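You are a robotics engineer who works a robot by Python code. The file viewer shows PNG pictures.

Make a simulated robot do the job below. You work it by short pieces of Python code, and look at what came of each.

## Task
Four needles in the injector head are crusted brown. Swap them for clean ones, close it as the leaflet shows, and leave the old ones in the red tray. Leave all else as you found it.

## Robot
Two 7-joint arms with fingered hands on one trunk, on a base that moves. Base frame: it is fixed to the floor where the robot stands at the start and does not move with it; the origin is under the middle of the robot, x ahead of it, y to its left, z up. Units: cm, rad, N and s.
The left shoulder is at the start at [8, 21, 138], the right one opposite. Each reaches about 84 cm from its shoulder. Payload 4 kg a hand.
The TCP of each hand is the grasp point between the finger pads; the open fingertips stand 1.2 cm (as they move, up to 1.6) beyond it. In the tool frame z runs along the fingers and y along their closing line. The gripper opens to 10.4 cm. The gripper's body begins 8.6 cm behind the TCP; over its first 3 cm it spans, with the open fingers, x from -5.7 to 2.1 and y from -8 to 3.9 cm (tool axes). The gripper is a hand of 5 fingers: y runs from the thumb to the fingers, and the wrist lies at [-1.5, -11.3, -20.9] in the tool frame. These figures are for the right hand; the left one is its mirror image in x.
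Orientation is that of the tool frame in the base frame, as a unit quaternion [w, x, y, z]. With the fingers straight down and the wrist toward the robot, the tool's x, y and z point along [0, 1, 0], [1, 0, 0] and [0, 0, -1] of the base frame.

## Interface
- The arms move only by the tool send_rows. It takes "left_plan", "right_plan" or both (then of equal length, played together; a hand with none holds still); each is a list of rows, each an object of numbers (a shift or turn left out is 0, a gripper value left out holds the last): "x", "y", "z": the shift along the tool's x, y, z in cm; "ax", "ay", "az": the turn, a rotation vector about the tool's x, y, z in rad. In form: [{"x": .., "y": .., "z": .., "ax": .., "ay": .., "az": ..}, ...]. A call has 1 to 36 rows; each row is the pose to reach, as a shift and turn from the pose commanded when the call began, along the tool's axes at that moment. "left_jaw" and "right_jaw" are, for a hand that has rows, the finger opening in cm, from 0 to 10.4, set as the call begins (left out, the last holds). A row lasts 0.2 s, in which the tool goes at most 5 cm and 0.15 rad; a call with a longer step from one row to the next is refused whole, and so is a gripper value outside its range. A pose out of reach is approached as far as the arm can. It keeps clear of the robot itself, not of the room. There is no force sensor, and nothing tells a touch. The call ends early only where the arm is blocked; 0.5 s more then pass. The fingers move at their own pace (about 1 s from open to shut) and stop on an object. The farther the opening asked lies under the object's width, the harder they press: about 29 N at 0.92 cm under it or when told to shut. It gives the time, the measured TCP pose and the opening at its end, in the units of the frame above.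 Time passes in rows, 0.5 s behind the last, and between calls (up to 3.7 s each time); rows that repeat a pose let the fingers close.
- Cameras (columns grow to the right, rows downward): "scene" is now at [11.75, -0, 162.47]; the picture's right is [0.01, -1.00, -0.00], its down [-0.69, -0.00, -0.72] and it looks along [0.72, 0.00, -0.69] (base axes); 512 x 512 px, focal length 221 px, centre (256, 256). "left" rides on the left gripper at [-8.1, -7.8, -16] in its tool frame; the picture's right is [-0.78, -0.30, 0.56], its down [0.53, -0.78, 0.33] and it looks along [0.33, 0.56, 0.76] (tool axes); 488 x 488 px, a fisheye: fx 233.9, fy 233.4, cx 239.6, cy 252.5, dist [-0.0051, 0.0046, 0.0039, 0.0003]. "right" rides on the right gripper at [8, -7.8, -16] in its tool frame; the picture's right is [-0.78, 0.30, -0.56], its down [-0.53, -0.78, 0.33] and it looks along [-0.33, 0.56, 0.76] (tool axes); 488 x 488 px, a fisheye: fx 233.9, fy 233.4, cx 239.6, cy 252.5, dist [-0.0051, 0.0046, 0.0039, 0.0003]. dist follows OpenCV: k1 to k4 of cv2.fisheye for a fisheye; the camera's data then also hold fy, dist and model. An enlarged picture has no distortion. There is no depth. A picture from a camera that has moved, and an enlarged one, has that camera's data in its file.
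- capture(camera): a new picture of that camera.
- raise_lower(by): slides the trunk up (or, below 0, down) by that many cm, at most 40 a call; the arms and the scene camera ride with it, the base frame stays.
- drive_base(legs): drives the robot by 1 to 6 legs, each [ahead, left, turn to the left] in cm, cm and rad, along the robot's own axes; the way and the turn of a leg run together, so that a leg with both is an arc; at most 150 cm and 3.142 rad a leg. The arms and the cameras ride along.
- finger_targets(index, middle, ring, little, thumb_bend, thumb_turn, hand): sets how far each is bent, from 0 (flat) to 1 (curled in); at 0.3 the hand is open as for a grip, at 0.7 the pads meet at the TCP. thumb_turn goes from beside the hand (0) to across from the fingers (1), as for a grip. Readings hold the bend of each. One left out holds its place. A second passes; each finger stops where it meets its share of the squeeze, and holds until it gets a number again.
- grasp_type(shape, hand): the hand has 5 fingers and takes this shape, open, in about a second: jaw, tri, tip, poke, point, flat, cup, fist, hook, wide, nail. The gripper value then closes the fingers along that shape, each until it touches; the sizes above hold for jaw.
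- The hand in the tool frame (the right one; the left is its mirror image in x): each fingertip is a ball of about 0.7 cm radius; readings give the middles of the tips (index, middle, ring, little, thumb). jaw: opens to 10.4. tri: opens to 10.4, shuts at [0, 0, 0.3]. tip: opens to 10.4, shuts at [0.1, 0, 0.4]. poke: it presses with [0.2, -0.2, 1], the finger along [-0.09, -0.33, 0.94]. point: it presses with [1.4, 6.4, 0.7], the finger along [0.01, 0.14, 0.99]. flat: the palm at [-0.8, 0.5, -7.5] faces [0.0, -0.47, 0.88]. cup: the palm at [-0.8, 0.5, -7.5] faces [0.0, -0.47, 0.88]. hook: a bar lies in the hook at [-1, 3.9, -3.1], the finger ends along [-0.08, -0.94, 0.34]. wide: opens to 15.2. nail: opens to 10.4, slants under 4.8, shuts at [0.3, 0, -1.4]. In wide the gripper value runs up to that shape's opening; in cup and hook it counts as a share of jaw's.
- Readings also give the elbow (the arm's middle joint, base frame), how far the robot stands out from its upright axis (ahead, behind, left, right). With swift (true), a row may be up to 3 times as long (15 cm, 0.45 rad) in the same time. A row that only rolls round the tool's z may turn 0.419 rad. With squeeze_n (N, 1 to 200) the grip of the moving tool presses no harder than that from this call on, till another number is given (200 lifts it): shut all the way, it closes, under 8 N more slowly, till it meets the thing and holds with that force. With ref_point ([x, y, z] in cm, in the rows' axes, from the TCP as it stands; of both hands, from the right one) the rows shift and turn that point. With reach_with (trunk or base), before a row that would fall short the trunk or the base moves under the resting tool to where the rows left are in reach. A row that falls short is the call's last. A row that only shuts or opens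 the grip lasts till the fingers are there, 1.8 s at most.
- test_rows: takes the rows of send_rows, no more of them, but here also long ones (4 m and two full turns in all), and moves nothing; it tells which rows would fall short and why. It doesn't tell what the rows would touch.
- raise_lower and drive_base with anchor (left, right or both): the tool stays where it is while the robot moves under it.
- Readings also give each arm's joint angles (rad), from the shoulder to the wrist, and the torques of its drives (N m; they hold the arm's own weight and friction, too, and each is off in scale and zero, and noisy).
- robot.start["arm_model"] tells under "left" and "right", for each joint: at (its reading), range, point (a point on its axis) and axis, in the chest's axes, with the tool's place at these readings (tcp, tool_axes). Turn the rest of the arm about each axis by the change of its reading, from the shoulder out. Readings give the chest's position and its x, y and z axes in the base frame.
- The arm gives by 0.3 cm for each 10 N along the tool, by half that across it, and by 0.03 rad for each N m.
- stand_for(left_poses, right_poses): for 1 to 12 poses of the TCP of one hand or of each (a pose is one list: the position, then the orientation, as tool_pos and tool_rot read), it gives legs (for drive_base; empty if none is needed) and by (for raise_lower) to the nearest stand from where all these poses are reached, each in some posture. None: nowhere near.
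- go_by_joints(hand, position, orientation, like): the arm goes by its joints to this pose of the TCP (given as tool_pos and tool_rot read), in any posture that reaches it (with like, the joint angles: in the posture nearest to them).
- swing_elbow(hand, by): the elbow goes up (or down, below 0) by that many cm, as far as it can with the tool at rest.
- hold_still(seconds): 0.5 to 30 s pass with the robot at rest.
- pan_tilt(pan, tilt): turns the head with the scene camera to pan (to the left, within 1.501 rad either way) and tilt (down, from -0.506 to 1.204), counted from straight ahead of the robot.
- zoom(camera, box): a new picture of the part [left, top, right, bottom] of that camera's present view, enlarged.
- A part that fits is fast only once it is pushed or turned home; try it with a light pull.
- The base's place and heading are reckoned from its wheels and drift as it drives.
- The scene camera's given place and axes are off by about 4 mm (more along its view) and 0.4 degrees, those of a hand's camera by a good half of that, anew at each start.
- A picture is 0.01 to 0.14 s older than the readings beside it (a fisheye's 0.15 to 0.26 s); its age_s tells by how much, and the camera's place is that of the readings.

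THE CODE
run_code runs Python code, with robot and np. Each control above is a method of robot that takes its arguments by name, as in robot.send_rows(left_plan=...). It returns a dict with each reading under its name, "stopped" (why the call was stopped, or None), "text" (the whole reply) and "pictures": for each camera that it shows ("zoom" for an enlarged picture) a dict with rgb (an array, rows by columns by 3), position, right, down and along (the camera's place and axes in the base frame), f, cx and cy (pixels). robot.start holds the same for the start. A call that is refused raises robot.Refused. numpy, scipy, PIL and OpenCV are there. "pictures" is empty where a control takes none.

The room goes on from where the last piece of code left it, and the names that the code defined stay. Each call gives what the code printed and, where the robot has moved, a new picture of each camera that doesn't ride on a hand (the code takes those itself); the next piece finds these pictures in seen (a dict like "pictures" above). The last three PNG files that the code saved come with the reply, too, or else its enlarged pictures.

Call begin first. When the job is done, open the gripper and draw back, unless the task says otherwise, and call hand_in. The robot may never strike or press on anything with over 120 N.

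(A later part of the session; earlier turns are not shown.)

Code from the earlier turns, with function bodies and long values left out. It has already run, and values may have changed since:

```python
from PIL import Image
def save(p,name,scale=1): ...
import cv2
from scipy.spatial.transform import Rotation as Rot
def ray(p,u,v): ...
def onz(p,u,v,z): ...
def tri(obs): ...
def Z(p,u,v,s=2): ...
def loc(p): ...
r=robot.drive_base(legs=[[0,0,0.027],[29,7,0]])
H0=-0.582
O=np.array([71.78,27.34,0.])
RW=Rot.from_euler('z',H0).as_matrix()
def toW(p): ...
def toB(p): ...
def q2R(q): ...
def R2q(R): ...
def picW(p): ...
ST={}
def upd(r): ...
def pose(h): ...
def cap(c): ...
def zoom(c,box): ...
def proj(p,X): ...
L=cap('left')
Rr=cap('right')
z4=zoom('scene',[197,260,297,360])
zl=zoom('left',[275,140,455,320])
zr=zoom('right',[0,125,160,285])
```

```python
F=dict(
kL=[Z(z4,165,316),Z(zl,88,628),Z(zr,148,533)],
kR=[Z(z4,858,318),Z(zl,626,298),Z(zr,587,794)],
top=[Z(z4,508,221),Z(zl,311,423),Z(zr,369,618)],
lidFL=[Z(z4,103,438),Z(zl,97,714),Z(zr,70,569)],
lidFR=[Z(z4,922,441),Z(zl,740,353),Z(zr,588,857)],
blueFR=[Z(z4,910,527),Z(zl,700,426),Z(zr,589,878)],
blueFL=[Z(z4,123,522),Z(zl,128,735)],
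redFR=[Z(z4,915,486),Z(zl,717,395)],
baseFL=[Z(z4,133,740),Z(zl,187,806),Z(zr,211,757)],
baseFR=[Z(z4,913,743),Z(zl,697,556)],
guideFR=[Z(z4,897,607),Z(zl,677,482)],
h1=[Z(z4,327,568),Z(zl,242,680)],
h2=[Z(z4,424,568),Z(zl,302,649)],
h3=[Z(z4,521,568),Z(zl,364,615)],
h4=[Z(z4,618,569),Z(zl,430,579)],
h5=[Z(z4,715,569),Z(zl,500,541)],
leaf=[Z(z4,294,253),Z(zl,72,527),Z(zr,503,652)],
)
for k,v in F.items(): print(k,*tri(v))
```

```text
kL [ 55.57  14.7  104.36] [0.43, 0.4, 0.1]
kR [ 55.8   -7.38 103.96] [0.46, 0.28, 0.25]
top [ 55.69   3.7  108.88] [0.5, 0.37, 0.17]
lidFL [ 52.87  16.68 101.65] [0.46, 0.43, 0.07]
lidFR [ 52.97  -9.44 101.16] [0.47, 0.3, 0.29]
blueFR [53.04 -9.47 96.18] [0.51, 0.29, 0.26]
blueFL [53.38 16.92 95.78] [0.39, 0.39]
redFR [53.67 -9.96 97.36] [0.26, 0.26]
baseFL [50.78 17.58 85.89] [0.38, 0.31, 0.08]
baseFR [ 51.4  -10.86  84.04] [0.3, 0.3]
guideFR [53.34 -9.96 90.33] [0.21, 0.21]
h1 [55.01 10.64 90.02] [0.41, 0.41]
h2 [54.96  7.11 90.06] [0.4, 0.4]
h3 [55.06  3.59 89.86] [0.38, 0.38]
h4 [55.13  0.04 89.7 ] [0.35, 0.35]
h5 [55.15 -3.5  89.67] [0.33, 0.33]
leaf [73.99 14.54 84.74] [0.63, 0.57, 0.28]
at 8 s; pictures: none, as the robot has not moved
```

```python
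from scipy.spatial.transform import Slerp
R0=np.array([[0,1,0],[1,0,0],[0,0,-1.]])
def RD(yaw=0,pitch=0,roll=0):
    # degrees; pitch>0: fingers point forward; roll>0: fingers point to +y ; applied before yaw
    return Rot.from_euler('z',yaw,degrees=True).as_matrix()@Rot.from_euler('x',roll,degrees=True).as_matrix()@Rot.from_euler('y',-pitch,degrees=True).as_matrix()@R0
CMD={h:pose(h) for h in('left','right')}
def sync(h=None):
    for k in ([h] if h else ['left','right']): CMD[k]=pose(k)
def rowsof(h,poses):
    p0,Ra=CMD[h]; out=[]
    for p,R in poses:
        s=Ra.T@(np.array(p)-p0); a=Rot.from_matrix(Ra.T@R).as_rotvec()
        out.append(dict(x=float(s[0]),y=float(s[1]),z=float(s[2]),ax=float(a[0]),ay=float(a[1]),az=float(a[2])))
    return out
def interp(a,b,n):
    p0,Ra=a;p1,Rb=b; rv=Rot.from_matrix(Ra.T@Rb).as_rotvec()
    return [(p0+(np.array(p1)-p0)*i/n, Ra@Rot.from_rotvec(rv*i/n).as_matrix()) for i in range(1,n+1)]
def nrows(a,b,v,w):
    return max(1,int(np.ceil(max(np.linalg.norm(np.array(b[0])-a[0])/v, Rot.from_matrix(a[1].T@b[1]).magnitude()/w)-1e-6)))
def play(plans,jaw=None,**kw):
    # plans: {hand:[poses]}
    n=len(next(iter(plans.values())))
    for i in range(0,n,36):
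        a=dict(kw)
        for h,ps in plans.items():
            a[h+'_plan']=rowsof(h,ps[i:i+36])
            if jaw is not None and i==0:
                j=jaw.get(h) if isinstance(jaw,dict) else jaw
                if j is not None: a[h+'_jaw']=float(j)
        r=upd(robot.send_rows(**a))
        if r.get('stopped'):
            for h in plans: sync(h)
            return r
        for h,ps in plans.items():
            q=ps[i:i+36][-1]; CMD[h]=(np.array(q[0],float),q[1])
    return r
def dev(h):
    p,R=pose(h); return p-CMD[h][0], np.degrees(Rot.from_matrix(R@CMD[h][1].T).as_rotvec())
def rep(h):
    d=dev(h); print(h,'pos',pose(h)[0],'dev',d[0],d[1],'open',ST[h+'_opening'])
def move(h,p=None,R=None,jaw=None,v=3.5,w=0.12,s=True,d=None,quiet=False,hold=0,**kw):
    if s: sync(h)
    a=CMD[h]
    p=a[0].copy() if p is None else np.array(p,float)
    if d is not None: p=p+np.array(d,float)
    R=a[1] if R is None else R
    ps=interp(a,(p,R),nrows(a,(p,R),v,w)); ps+= [ps[-1]]*hold
    r=play({h:ps},jaw=jaw,**kw)
    if not quiet: rep(h)
    return r
def test(h,poses):
    sync(h); r=robot.test_rows(**{h+'_plan':rowsof(h,poses)}); return r['text']
r=move('left',[38,48,120],RD(0))
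print(r['text'])
print(r['pictures'].keys())
a=zoom('scene',[115,205,235,325]);save(a,'a.png',2)
L=cap('left');save(L,'b.png',2)
```

```text
left pos [ 37.77  48.37 120.03] dev [-0.23  0.37  0.03] [-0.05  0.16 -0.09] open 10.37
time_s: 10.9
left_tool_pos: [129.92, 46.99, 120.03]
left_tool_rot: [-0.001, 0.881, 0.474, -0.001]
left_opening: 10.37
left_shape: jaw
left_bend: [0.3, 0.3, 0.3, 0.3, 0.3, 0.97]
left_fingertips: [[-0.59, 5.83, 0.35], [1.14, 5.85, 0.34], [2.78, 6.06, -0.07], [4.32, 5.68, -1.9], [-0.06, -5.88, 0.24]]
left_joint angles: [1.412, 0.848, -0.538, 1.792, 0.958, -1.859, -0.325]
left_joint torques: [-0.8, 8.37, 1.25, 2.57, 0.51, 0.84, -0.06]
left_elbow: [103.43, 57.23, 117.08]
right_tool_pos: [98.65, -20.21, 119.42]
right_tool_rot: [-0.001, 0.881, 0.473, -0.001]
right_opening: 10.37
right_shape: jaw
right_bend: [0.3, 0.3, 0.3, 0.3, 0.3, 0.97]
right_fingertips: [[0.58, 5.89, 0.29], [-1.02, 5.87, 0.34], [-2.74, 5.87, 0.03], [-4.33, 5.62, -1.89], [0.01, -5.86, 0.19]]
right_joint angles: [0.431, 0.698, -0.298, 1.955, 0.295, -1.957, 0.07]
right_joint torques: [0.37, 10.25, 0.24, 3.15, -0.15, 0.85, -0.01]
right_elbow: [75.07, -9.58, 113.69]
left joints allow a turn about the tool's z of: [2.094, -2.269]
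trunk travel left (down, up): [-75.5, 8.5]
robot x, y, heading: [71.21, 27.96, -0.58]
stands out: [56.8, 27.0, 54.6, 34.5]
chest position: [71.76, 27.63, 137.97]
chest axes: [[0.8343, -0.5513, -0.0019], [0.5513, 0.8343, -0.0008], [0.002, -0.0004, 1.0]]
head pan, tilt: [0.005, 0.761]
dict_keys([])
at 11 s; pictures: scene, a.png, b.png
```

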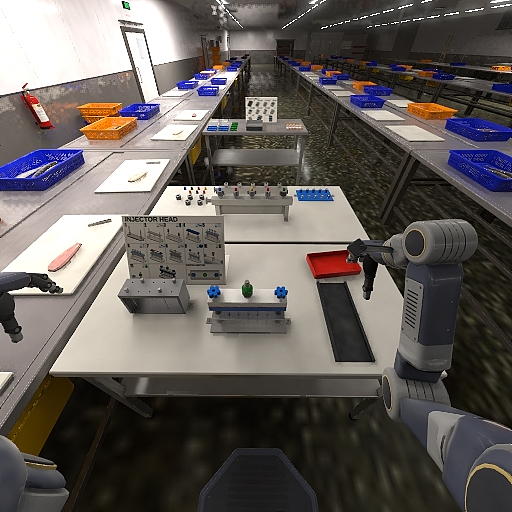

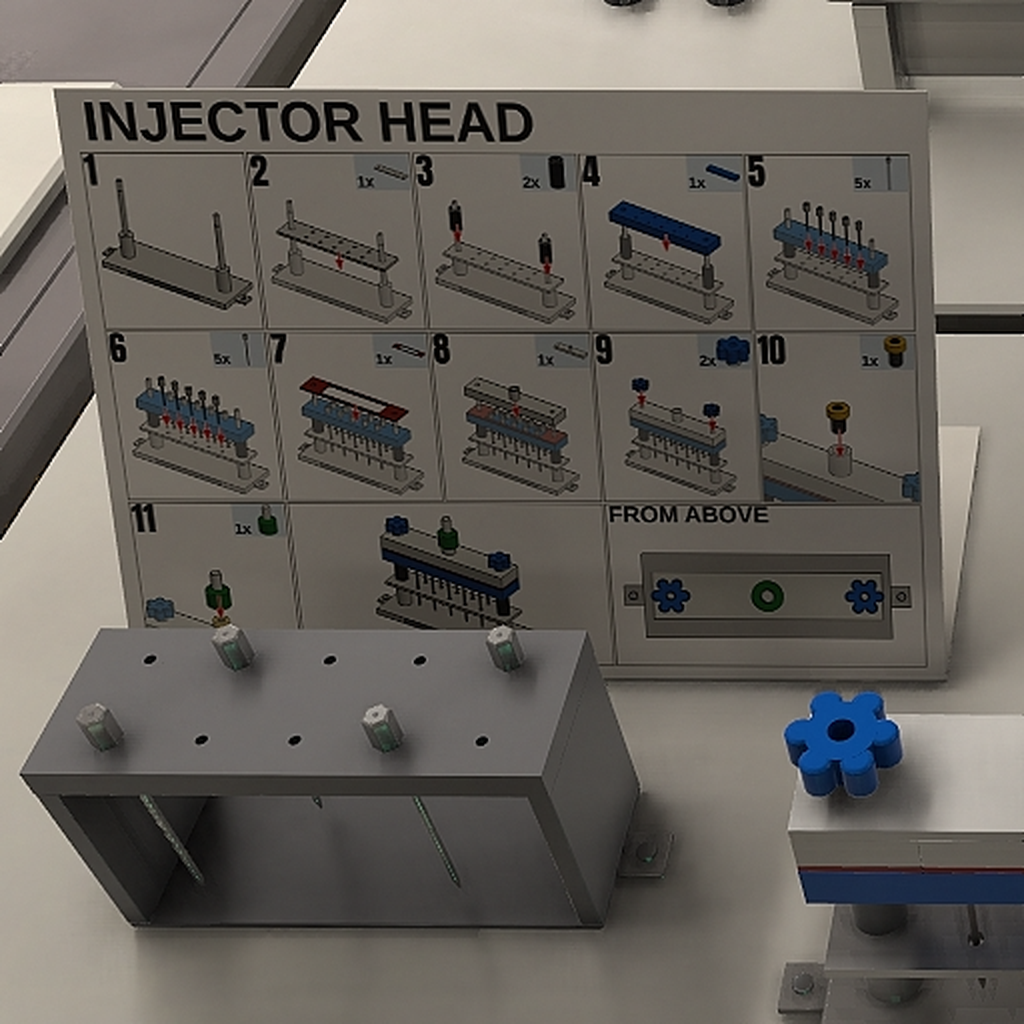

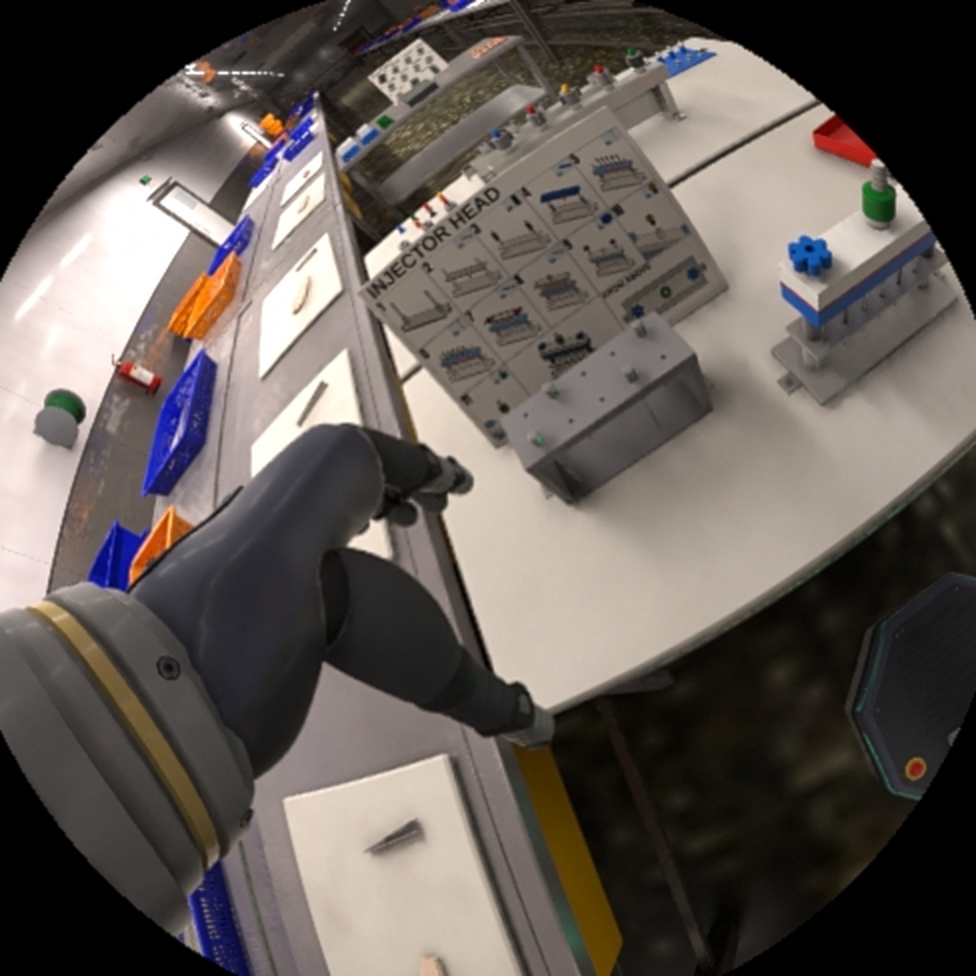

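```python
CAL={c:np.zeros(6) for c in('left','right','scene')}
def corr(p,c,cal=None):
    cal=CAL[c] if cal is None else cal
    Rc=np.array([p['right'],p['down'],p['along']]).T
    U,_,Vt=np.linalg.svd(Rc);Rc=U@Vt
    q=dict(p); q['position']=p['position']+Rc@cal[:3]
    Rn=Rc@Rot.from_rotvec(cal[3:]).as_matrix()
    q['right'],q['down'],q['along']=Rn.T
    return q
def look(c,X,size=10,N=800,up=(0.3,0,1),full=None):
    X=np.array(X,float)
    full=corr(cap(c),c) if full is None else full
    d=X-full['position'];dist=np.linalg.norm(d);a=d/dist
    r=np.cross(a,up);r/=np.linalg.norm(r);dn=np.cross(a,r)
    cs=np.array([proj(full,X+size/2*(i*r+j*dn)) for i in(-1,0,1) for j in(-1,0,1)])
    lo=cs.min(0);hi=cs.max(0);m=(lo+hi)/2;s=max(hi-lo)/2
    Wd=full['rgb'].shape[0]
    s=min(max(s,12),Wd/2); m=np.clip(m,s,Wd-s)
    raw=zoom(c,[m[0]-s,m[1]-s,m[0]+s,m[1]+s]); z=corr(raw,c)
    f=N*dist/size
    v=dict(position=z['position'],right=r,down=dn,along=a,f=f,cx=(N-1)/2,cy=(N-1)/2,raw=raw,cam=c)
    K1=np.array([[z['f'],0,z['cx']],[0,z.get('fy',z['f']),z['cy']],[0,0,1]]);K2=np.array([[f,0,v['cx']],[0,f,v['cy']],[0,0,1]])
    Hm=K1@np.array([z['right'],z['down'],z['along']])@np.array([r,dn,a]).T@np.linalg.inv(K2)
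    v['H']=Hm
    v['rgb']=cv2.warpPerspective(z['rgb'].astype(np.uint8),Hm,(N,N),flags=cv2.INTER_CUBIC|cv2.WARP_INVERSE_MAP)
    return v
def rawpx(v,u,w):
    x=v['H']@[u,w,1]; return x[:2]/x[2]
def montage(ims,name,cols=4,size=None):
    ims=[i['rgb'] if isinstance(i,dict) else i for i in ims]
    if size: ims=[cv2.resize(i,(size,size),interpolation=cv2.INTER_AREA) for i in ims]
    h,w=ims[0].shape[:2];rows=(len(ims)+cols-1)//cols
    M=np.zeros((rows*h,min(cols,len(ims))*w,3),np.uint8)
    for i,im in enumerate(ims): M[i//cols*h:i//cols*h+h,i%cols*w:i%cols*w+w]=im
    Image.fromarray(M).save(name)
sA=a
for k,(u,v_) in dict(a=(150,659),b=(329,660),c=(419,660),d=(202,740),e=(294,740),f=(482,741),FL=(21,774),FR=(541,777),BR=(586,631)).items():
    print(k,[onz(*Z(sA,u,v_),z) for z in(97,99)])
print(onz(*Z(sA,132,924),85),onz(*Z(sA,603,927),85))
vs=[look('left',[55.6,14.7,104.2],6,400),look('right',[55.8,-7.4,104.2],6,400),look('scene',[55.6,14.7,104.2],6,400),look('scene',[55.8,-7.4,104.2],6,400)]
montage(vs,'a.png',2)
vr=look('left',[58,36,98],28,1000);save(vr,'b.png')
```

```text
a [array([65.05, 47.41, 97.  ]), array([63.4 , 45.97, 99.  ])]
b [array([65.03, 39.41, 97.  ]), array([63.38, 38.21, 99.  ])]
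c [array([65.04, 35.39, 97.  ]), array([63.4 , 34.32, 99.  ])]
d [array([60.59, 43.36, 97.  ]), array([59.08, 42.04, 99.  ])]
e [array([60.61, 39.41, 97.  ]), array([59.09, 38.22, 99.  ])]
f [array([60.59, 31.33, 97.  ]), array([59.08, 30.38, 99.  ])]
FL [array([58.78, 50.31, 97.  ]), array([57.33, 48.78, 99.  ])]
FR [array([58.72, 28.32, 97.  ]), array([57.26, 27.46, 99.  ])]
BR [array([66.77, 28.35, 97.  ]), array([65.07, 27.49, 99.  ])]
[59.01 50.41 85.  ] [58.94 28.38 85.  ]
at 11 s; pictures: a.png, b.png
```

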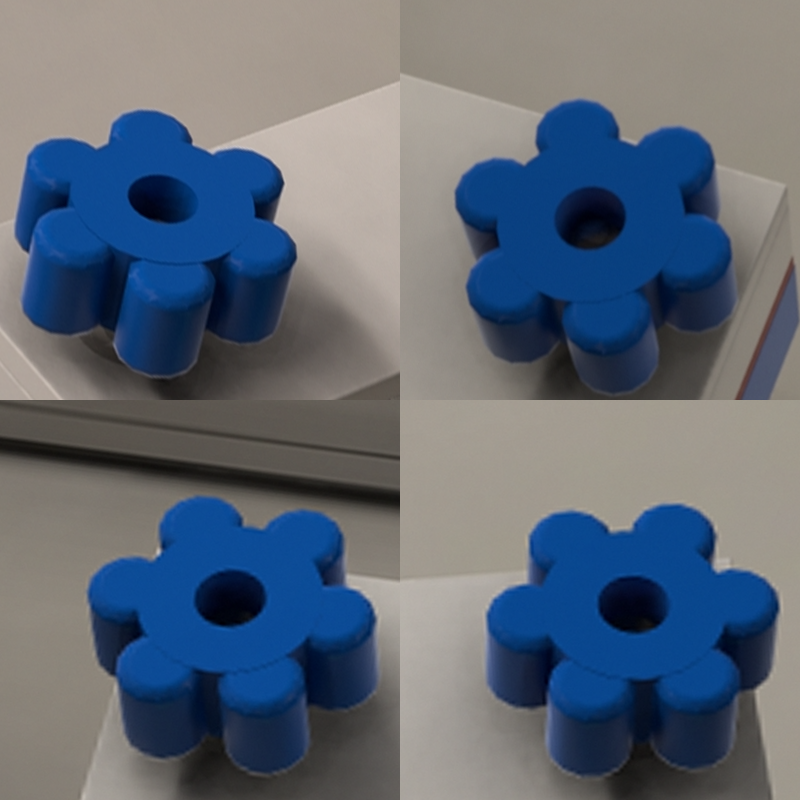

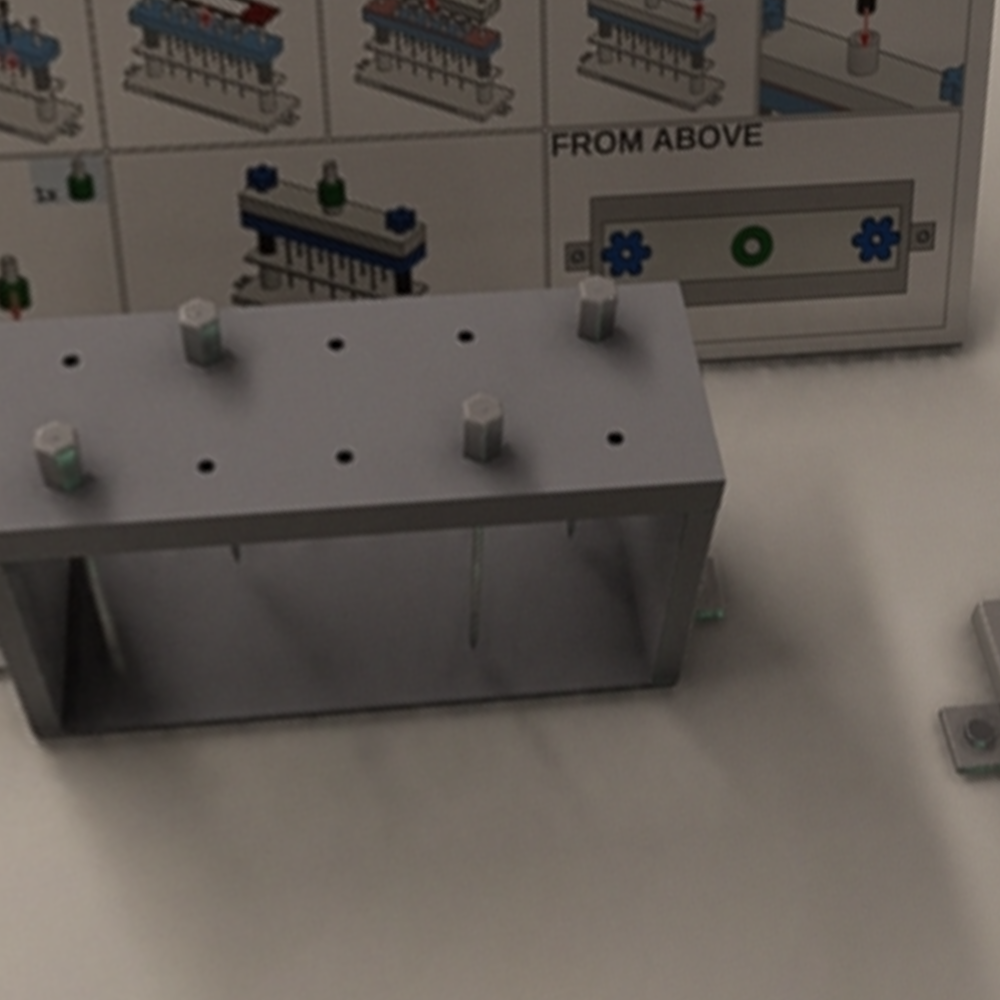

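```python
def knobhole(v):
    im=cv2.GaussianBlur(v['rgb'],(0,0),1.5).astype(float);N=im.shape[0]
    B=im[...,2];blue=(B>1.8*im[...,0]+10)
    if blue.sum()<0.1*N*N: return None
    top=np.percentile(B[blue],70)
    best=None
    for fr in (0.8,0.72):
        m=((B<fr*top)).astype(np.uint8)
        cs,_=cv2.findContours(m,cv2.RETR_LIST,cv2.CHAIN_APPROX_NONE)
        pxcm=N/6
        for c in cs:
            if len(c)<40: continue
            e=cv2.fitEllipse(c);A=cv2.contourArea(c)
            if abs(max(e[1])/pxcm-1.1)<0.2 and abs(A/(np.pi/4*e[1][0]*e[1][1])-1)<0.04 and np.hypot(e[0][0]-N/2,e[0][1]-N/2)<1.5*pxcm:
                return e
    return None
KP=dict(kL=np.array([55.6,14.7,104.2]),kR=np.array([55.8,-7.4,104.2]))
OBS=[]
def collect(c,ims):
    full=corr(cap(c),c)
    for k,X in KP.items():
        d=X-full['position'];ang=np.degrees(np.arccos(d@full['along']/np.linalg.norm(d)))
        if ang>55: continue
        v=look(c,X,6,400,full=full);e=knobhole(v);im=v['rgb'].copy()
        if e is not None:
            OBS.append((c,k,{a:b for a,b in v['raw'].items() if a!='rgb'},rawpx(v,*e[0])))
            cv2.ellipse(im,e,(255,255,0),1)
        ims.append(im)
ims=[]
collect('scene',ims);collect('right',ims);collect('left',ims)
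move('right',[42,-42,120],RD(0))
for p,R in [([52,22,118],RD(0,15)),([54,14,117],RD(-45,10)),([54,16,117],RD(-90,10)),([50,8,118],RD(-40,35,-15)),([48,10,118],RD(0,45,0)),([55,12,117],RD(35,10,0)),([52,14,120],RD(0,20,-30)),([55,8,119],RD(0,10,20))]:
    r=move('left',p,R,hold=2); print(ST['left_joint angles'])
    if r['stopped']: break
    collect('left',ims)
print(len(OBS),len(ims))
montage(ims,'a.png',5,250)
```

```text
right pos [ 42.   -41.92 119.97] dev [ 0.    0.08 -0.03] [-0.05  0.16 -0.19] open 10.37
left pos [ 52.12  21.83 118.15] dev [ 0.12 -0.17  0.15] [ 0.06 -0.07  0.36] open 10.37
[0.799, 0.644, -0.874, 2.037, 0.309, -1.51, 0.354]
left pos [ 54.04  13.93 117.  ] dev [ 0.04 -0.07 -0.  ] [-0.24 -0.11 -0.37] open 10.37
[0.723, 0.86, -0.852, 1.677, 1.042, -1.388, -0.312]
left pos [ 54.13  15.87 116.83] dev [ 0.13 -0.13 -0.17] [0.16 0.07 0.22] open 10.37
[0.592, 1.103, -0.789, 1.124, 1.562, -1.707, -1.176]
left pos [ 49.82   8.1  118.02] dev [-0.18  0.1   0.02] [ 0.14  0.03 -0.22] open 10.37
[0.805, 0.349, -0.78, 1.948, 1.016, -1.112, -0.326]
left pos [ 48.02  10.15 118.09] dev [0.02 0.15 0.09] [-0.32 -0.32  0.18] open 10.37
[0.775, -0.302, -1.11, 2.196, -0.613, -0.628, 0.284]
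left pos [ 54.95  11.75 116.88] dev [-0.05 -0.25 -0.12] [0.39 0.47 0.03] open 10.37
[-0.705, 0.723, 0.356, 1.635, -0.89, -1.662, 0.581]
left pos [ 52.08  14.09 119.83] dev [ 0.08  0.09 -0.17] [-0.17 -0.26  0.  ] open 10.37
[-0.501, 0.415, 0.686, 2.08, 0.262, -1.445, 0.119]
left pos [ 54.95   8.11 119.15] dev [-0.05  0.11  0.15] [-0.15 -0.03  0.21] open 10.37
[-0.642, 0.719, 0.19, 1.684, -0.684, -1.625, -0.012]
17 18
at 34 s; pictures: scene, a.png
```

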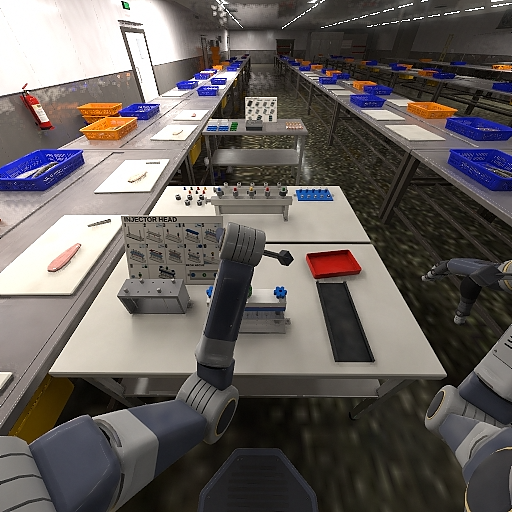

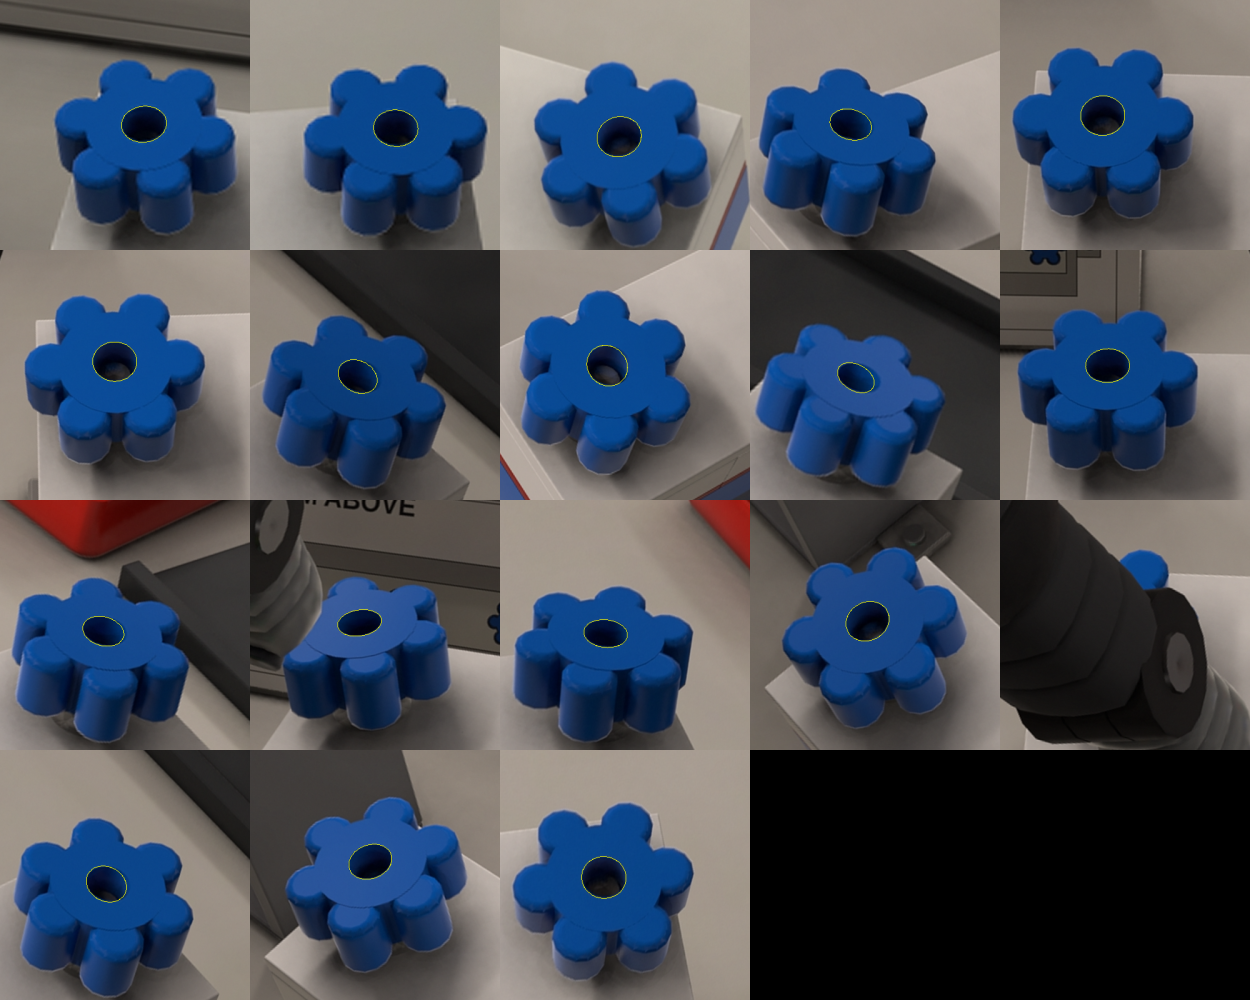

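```python
ims=[]
move('left',[42,42,120],RD(0,10))
for p,R in [([52,-15,118],RD(0,15)),([54,-7,117],RD(45,10)),([54,-9,117],RD(90,10)),([50,-1,118],RD(40,35,15)),([48,-3,118],RD(0,45,0)),([55,-5,117],RD(-35,10,0)),([52,-5,120],RD(0,20,30)),([55,-1,119],RD(0,10,-20)),([56,-10,114],RD(20,0,0))]:
    r=move('right',p,R,hold=2); print(ST['right_joint angles'])
    if r['stopped']: break
    collect('right',ims)
move('right',[42,-42,120],RD(0,10))
for pan,tilt in [(0.5,0.76),(-0.5,0.76),(0,0.4),(0,1.15),(0,0.9)]:
    upd(robot.pan_tilt(pan=pan,tilt=tilt)); upd(robot.hold_still(seconds=0.5)); collect('scene',ims)
montage(ims,'a.png',6,200)
from scipy.optimize import least_squares
cams=['left','right','scene']
def resid(x,prior=True):
    P=dict(kL=x[18:21],kR=x[21:24]);out=[]
    for c,k,p,uv in OBS:
        i=cams.index(c);q=corr(p,c,x[6*i:6*i+6]);o,d=ray(q,*uv)
        e=(P[k]-o)-d*(d@(P[k]-o)); out+= [e@q['right']/0.07,e@q['down']/0.07,e@q['along']/0.07]
    if prior:
        for i in range(3):
            s=0.25 if i<2 else 0.4
            out+=list(x[6*i:6*i+3]/s)+list(x[6*i+3:6*i+6]/np.radians(s))
    return np.array(out)
x0=np.r_[np.zeros(18),KP['kL'],KP['kR']]
sol=least_squares(resid,x0);x=sol.x
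for i,c in enumerate(cams): print(c,x[6*i:6*i+3],np.degrees(x[6*i+3:6*i+6]))
print(x[18:],np.linalg.norm(x[18:21]-x[21:24]))
e=resid(x,False).reshape(-1,3)*0.07
print([(o[0][0],round(float(np.linalg.norm(a)),2)) for o,a in zip(OBS,e)])
print(np.sqrt(np.diag(np.linalg.inv(sol.jac.T@sol.jac))))
```

```text
left pos [ 41.91  42.13 120.03] dev [-0.09  0.13  0.03] [ 0.18 -0.12 -0.32] open 10.37
right pos [ 51.93 -14.79 118.25] dev [-0.07  0.21  0.25] [-0.23 -0.16  0.17] open 10.34
[0.272, 0.525, -0.52, 2.03, 0.01, -1.606, 0.309]
right pos [ 54.03  -7.18 117.01] dev [ 0.03 -0.18  0.01] [0.39 0.07 0.19] open 10.34
[0.288, 0.719, -0.468, 1.682, 0.728, -1.527, -0.314]
right pos [ 54.12  -9.05 116.94] dev [ 0.12 -0.05 -0.06] [ 0.2  -0.05 -0.14] open 10.34
[0.304, 0.986, -0.45, 1.166, 1.258, -1.784, -1.1]
right pos [ 49.98  -1.13 117.85] dev [-0.02 -0.13 -0.15] [-0.42  0.02 -0.09] open 10.34
[0.211, 0.281, -0.363, 1.948, 0.742, -1.086, -0.243]
right pos [ 47.9   -2.87 118.01] dev [-0.1   0.13  0.01] [0.21 0.22 0.28] open 10.34
[-0.176, 0.04, -0.592, 2.068, -0.944, -1.002, 0.806]
right pos [ 55.04  -5.03 117.07] dev [ 0.04 -0.03  0.07] [-0.07 -0.33  0.01] open 10.34
[-0.365, 0.798, -0.344, 1.499, -0.565, -1.908, 0.967]
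right pos [ 51.98  -4.92 120.13] dev [-0.02  0.08  0.13] [-0.19 -0.11  0.1 ] open 10.34
[-0.099, 0.372, -0.176, 2.056, 0.077, -1.339, 0.614]
right pos [ 54.97  -1.16 118.87] dev [-0.03 -0.16 -0.13] [ 0.02  0.02 -0.38] open 10.34
[-0.326, 0.848, -0.485, 1.52, -0.391, -1.805, 0.414]
right pos [ 55.98  -9.86 113.93] dev [-0.02  0.14 -0.07] [0.25 0.04 0.27] open 10.34
[-0.003, 0.693, -0.194, 1.616, 0.223, -1.646, -0.066]
right pos [ 42.07 -42.02 120.15] dev [ 0.07 -0.02  0.15] [-0.35 -0.1  -0.11] open 10.34
left [ 0.22 -0.13 -0.09] [0.04 0.1  0.17]
right [-0.25 -0.17  0.33] [ 0.22 -0.03  0.03]
scene [-0.4   0.13  0.39] [ 0.04 -0.2   0.02]
[ 55.78  14.87 104.09  55.72  -7.17 104.06] 22.040189857317408
[('s', 0.02), ('s', 0.03), ('r', 0.01), ('l', 0.03), ('l', 0.1), ('l', 0.13), ('l', 0.07), ('l', 0.05), ('l', 0.11), ('l', 0.1), ('l', 0.06), ('l', 0.06), ('l', 0.08), ('l', 0.15), ('l', 0.13), ('l', 0.04), ('l', 0.02), ('r', 0.08), ('r', 0.05), ('r', 0.06), ('r', 0.05), ('r', 0.12), ('r', 0.15), ('r', 0.09), ('r', 0.04), ('r', 0.06), ('r', 0.1), ('r', 0.08), ('r', 0.04), ('r', 0.03), ('r', 0.03), ('r', 0.06), ('s', 0.04), ('s', 0.03), ('s', 0.03), ('s', 0.03), ('s', 0.05), ('s', 0.01), ('s', 0.02), ('s', 0.04), ('s', 0.02), ('s', 0.03)]
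[0.1  0.09 0.07 0.   0.   0.   0.1  0.1  0.06 0.   0.   0.   0.2  0.2
 0.07 0.   0.   0.   0.04 0.03 0.06 0.03 0.03 0.06]
at 69 s; pictures: scene, a.png
```

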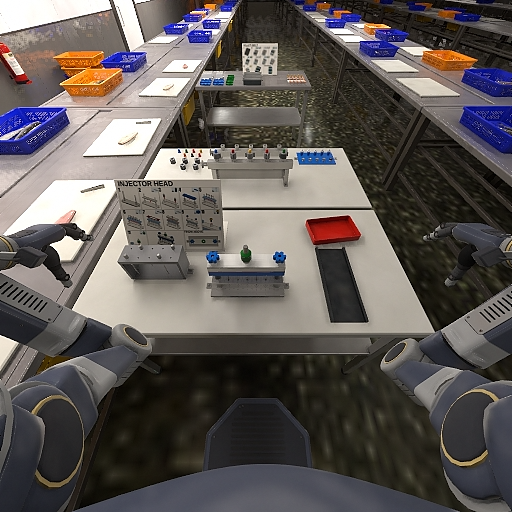

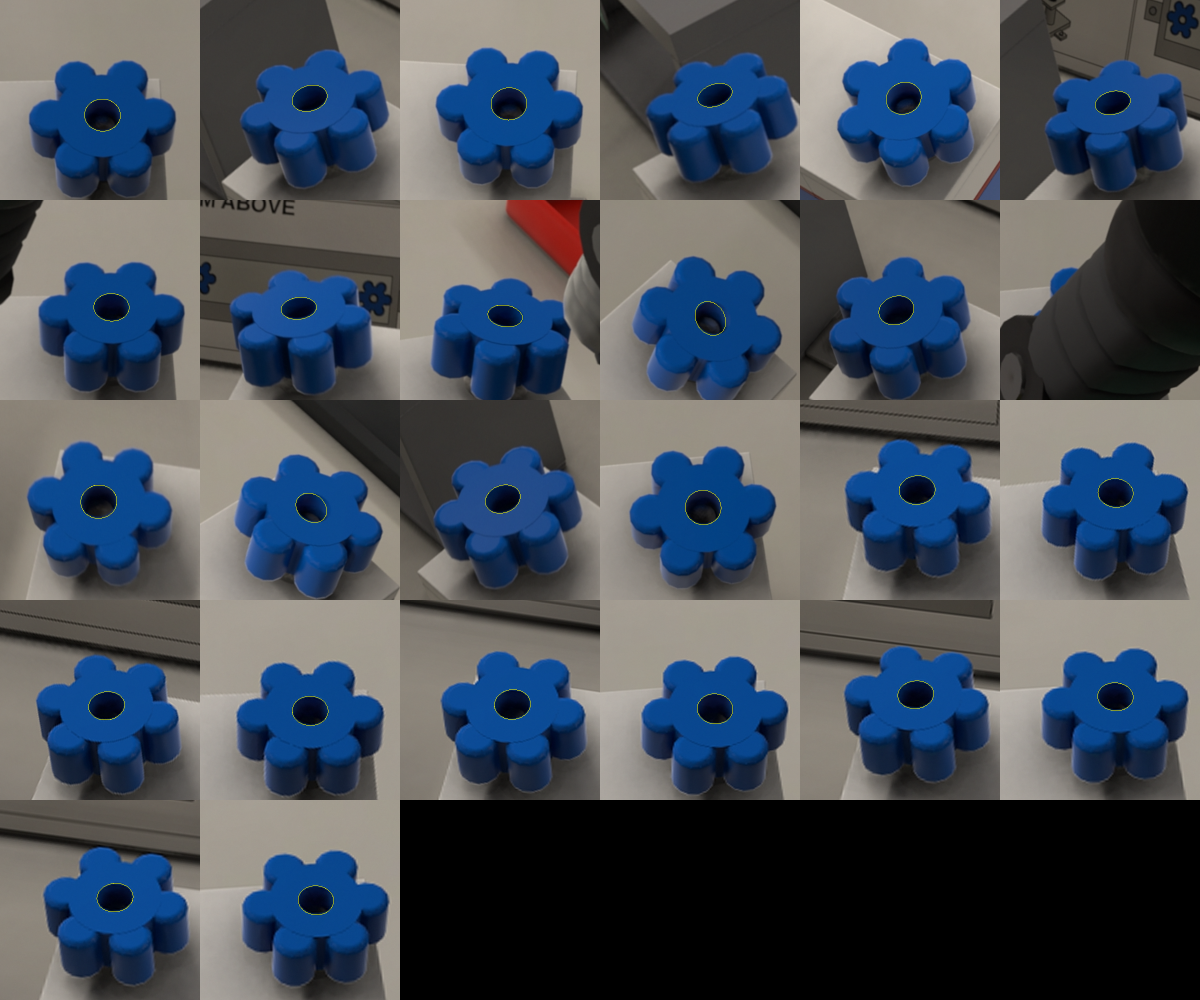

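```python
for i,c in enumerate(cams): CAL[c]=x[6*i:6*i+6].copy()
KP=dict(kL=x[18:21].copy(),kR=x[21:24].copy())
def cz(o):
    p,u,v=o; c='scene' if p is z4 else 'left' if p is zl else 'right'; return (corr(p,c),u,v)
for k,v in F.items(): print(k,*tri([cz(o) for o in v]))
def camR(h,R): 
    return R@np.array([-8.1 if h=='left' else 8,-7.8,-16])
r=move('left',[43,22,103],RD(-20,60),hold=1);print(ST['left_joint angles'],toW(ST['left_elbow']))
v1=look('left',[55.75,3.85,96],30,1100,up=(0,0,1));save(v1,'a.png');print(v1['position'])
v2=look('left',[55.75,14.8,101],9,800,up=(0,0,1));save(v2,'b.png')
```

```text
kL [ 55.66  14.84 104.25] [0.04, 0.04, 0.03]
kR [ 55.58  -7.13 104.38] [0.05, 0.06, 0.09]
top [ 55.61   3.81 109.  ] [0.02, 0.07, 0.07]
lidFL [ 52.98  16.84 101.5 ] [0.06, 0.03, 0.09]
lidFR [ 52.79  -9.14 101.63] [0.03, 0.04, 0.03]
blueFR [52.87 -9.17 96.72] [0.07, 0.11, 0.18]
blueFL [52.95 16.88 96.62] [0.03, 0.03]
redFR [52.72 -9.09 99.17] [0.05, 0.05]
baseFL [50.87 17.73 85.87] [0.13, 0.16, 0.17]
baseFR [ 50.59 -10.02  86.19] [0.03, 0.03]
guideFR [52.42 -9.11 92.38] [0.03, 0.03]
h1 [54.17 10.68 91.79] [0.0, 0.0]
h2 [54.02  7.27 92.03] [0.02, 0.02]
h3 [54.06  3.89 91.98] [0.03, 0.03]
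h4 [54.09  0.49 91.89] [0.03, 0.03]
h5 [54.1  -2.89 91.87] [0.04, 0.04]
leaf [73.83 14.63 85.  ] [0.12, 0.33, 0.43]
left pos [ 43.01  22.15 103.11] dev [0.01 0.15 0.11] [-0.08 -0.14  0.41] open 10.38
[0.318, -0.368, 0.209, 1.628, 2.033, -0.969, -2.039] [ -4.58  16.99 110.55]
[ 23.54  20.15 104.22]
at 71 s; pictures: scene, a.png, b.png
```

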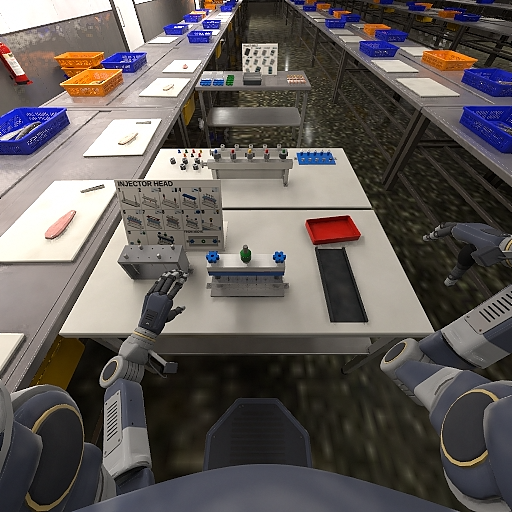

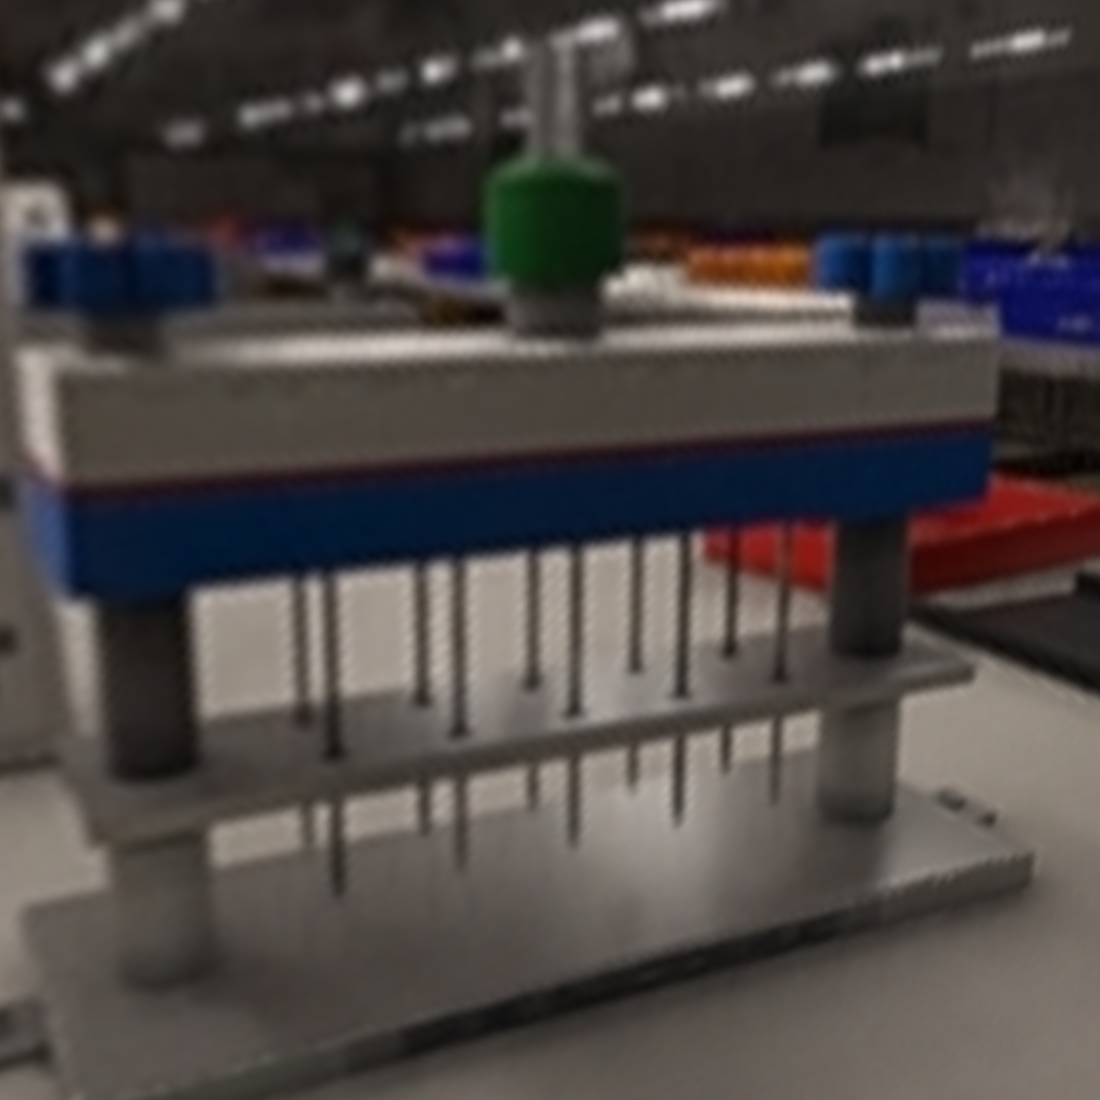

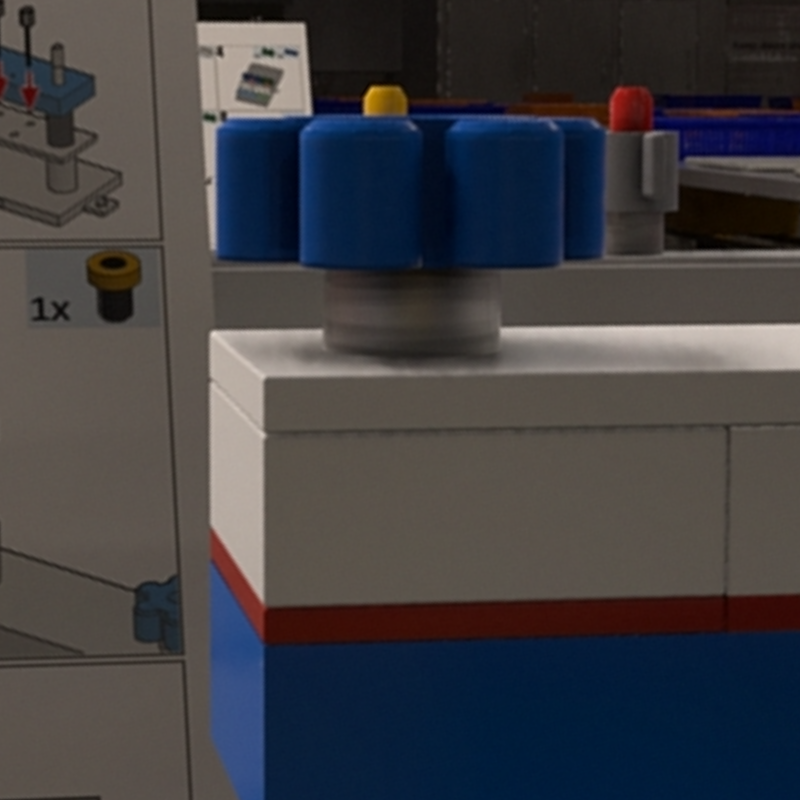

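```python
move('left',[46,34,116],RD(-10,20));print(ST['left_joint angles'],toW(ST['left_elbow']))
move('right',[50,-16,116],RD(0,0))
def jaw(h,j,n=1,**kw):
    return play({h:[CMD[h]]*n},jaw=j,**kw)
ims=[]
for sh in('tri','tip','nail'):
    upd(robot.grasp_type(shape=sh,hand='right'));sync()
    for j in(6.5,4.2,2.5,1.2,0):
        jaw('right',j); print(sh,j,ST['right_opening'],ST['right_fingertips'],ST['right_bend'])
        if j in(4.2,1.2):
            p,R=pose('right')
            ims.append(look('left',p+[0,0,3],20,500,up=(0,0,1)))
montage(ims,'a.png',3)
```

```text
left pos [ 46.39  33.81 115.81] dev [ 0.39 -0.19 -0.19] [-0.18  0.22 -0.33] open 10.38
[0.251, 0.375, 0.515, 2.032, 0.593, -1.679, -0.689] [ 16.86  22.5  109.28]
right pos [ 50.01 -15.85 116.16] dev [0.01 0.15 0.16] [ 0.36  0.19 -0.09] open 10.34
tri 6.5 6.33 [[0.91, 3.86, 0.39], [-0.89, 3.92, 0.33], [-2.49, -0.81, -5.52], [-3.6, -0.79, -6.19], [0.02, -3.88, 0.21]] [0.45, 0.45, 0.95, 0.97, 0.46, 0.99]
tri 4.2 3.99 [[0.84, 2.66, 0.34], [-0.92, 2.69, 0.37], [-2.5, -0.7, -5.59], [-3.7, -0.8, -6.16], [0.0, -2.61, 0.28]] [0.55, 0.55, 0.95, 0.96, 0.55, 1.0]
tri 2.5 2.35 [[0.91, 2.01, 0.43], [-0.92, 1.99, 0.44], [-2.51, -0.68, -5.52], [-3.6, -0.73, -6.2], [0.03, -2.13, 0.25]] [0.6, 0.6, 0.95, 0.96, 0.61, 1.0]
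tri 1.2 1.04 [[0.91, 1.3, 0.39], [-0.87, 1.34, 0.38], [-2.51, -0.68, -5.52], [-3.72, -0.77, -6.23], [0.0, -1.35, 0.24]] [0.65, 0.65, 0.95, 0.96, 0.66, 1.0]
tri 0 0.0 [[0.82, 0.28, 0.3], [-1.11, 0.27, 0.2], [-2.49, -0.7, -5.7], [-3.59, -0.86, -6.43], [-0.01, -0.18, 0.04]] [0.71, 0.72, 0.96, 0.97, 0.71, 1.0]
tip 6.5 6.45 [[-0.03, 3.81, 0.54], [-0.87, -0.39, -4.68], [-2.52, -0.64, -5.55], [-3.62, -0.79, -6.12], [-0.02, -3.76, 0.32]] [0.45, 0.93, 0.95, 0.96, 0.46, 1.0]
tip 4.2 3.74 [[-0.08, 2.7, 0.47], [-0.87, -0.39, -4.68], [-2.48, -0.71, -5.45], [-3.62, -0.79, -6.12], [0.08, -2.98, 0.31]] [0.54, 0.93, 0.95, 0.96, 0.55, 1.0]
tip 2.5 2.31 [[-0.01, 1.94, 0.37], [-0.87, -0.39, -4.68], [-2.48, -0.71, -5.45], [-3.57, -0.74, -6.1], [0.05, -2.03, 0.29]] [0.6, 0.93, 0.95, 0.96, 0.61, 1.0]
tip 1.2 1.21 [[0.16, 0.68, 0.24], [-0.81, -0.43, -4.84], [-2.48, -0.68, -5.74], [-3.71, -0.8, -6.32], [0.08, -0.73, 0.11]] [0.71, 0.94, 0.96, 0.97, 0.65, 1.0]
tip 0 0.0 [[0.2, 0.32, 0.41], [-0.81, -0.43, -4.84], [-2.48, -0.68, -5.74], [-3.74, -0.82, -6.41], [-0.1, -0.5, 0.28]] [0.7, 0.94, 0.96, 0.98, 0.7, 1.0]
nail 6.5 6.82 [[0.1, 3.18, -0.04], [-0.84, -0.41, -4.88], [-2.48, -0.68, -5.74], [-3.61, -0.8, -6.4], [0.08, -3.25, 0.07]] [0.53, 0.94, 0.96, 0.97, 0.49, 1.0]
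nail 4.2 4.21 [[0.08, 2.82, -1.34], [-0.87, -0.44, -4.66], [-2.44, -0.66, -5.56], [-3.54, -0.86, -6.21], [0.12, -2.91, -1.52]] [0.64, 0.93, 0.95, 0.96, 0.42, 1.0]
nail 2.5 2.45 [[0.18, 2.0, -1.3], [-0.87, -0.44, -4.66], [-2.49, -0.71, -5.61], [-3.54, -0.86, -6.21], [0.23, -2.1, -1.51]] [0.71, 0.93, 0.95, 0.96, 0.5, 1.0]
nail 1.2 1.28 [[0.28, 1.28, -1.47], [-0.93, -0.34, -4.76], [-2.49, -0.71, -5.61], [-3.54, -0.86, -6.21], [0.25, -1.35, -1.52]] [0.73, 0.93, 0.95, 0.96, 0.5, 1.0]
nail 0 0.0 [[0.34, 0.28, -1.4], [-0.86, -0.5, -4.85], [-2.44, -0.69, -5.64], [-3.56, -0.76, -6.34], [0.26, -0.67, -1.51]] [0.76, 0.94, 0.96, 0.97, 0.51, 1.0]
at 96 s; pictures: scene, a.png
```

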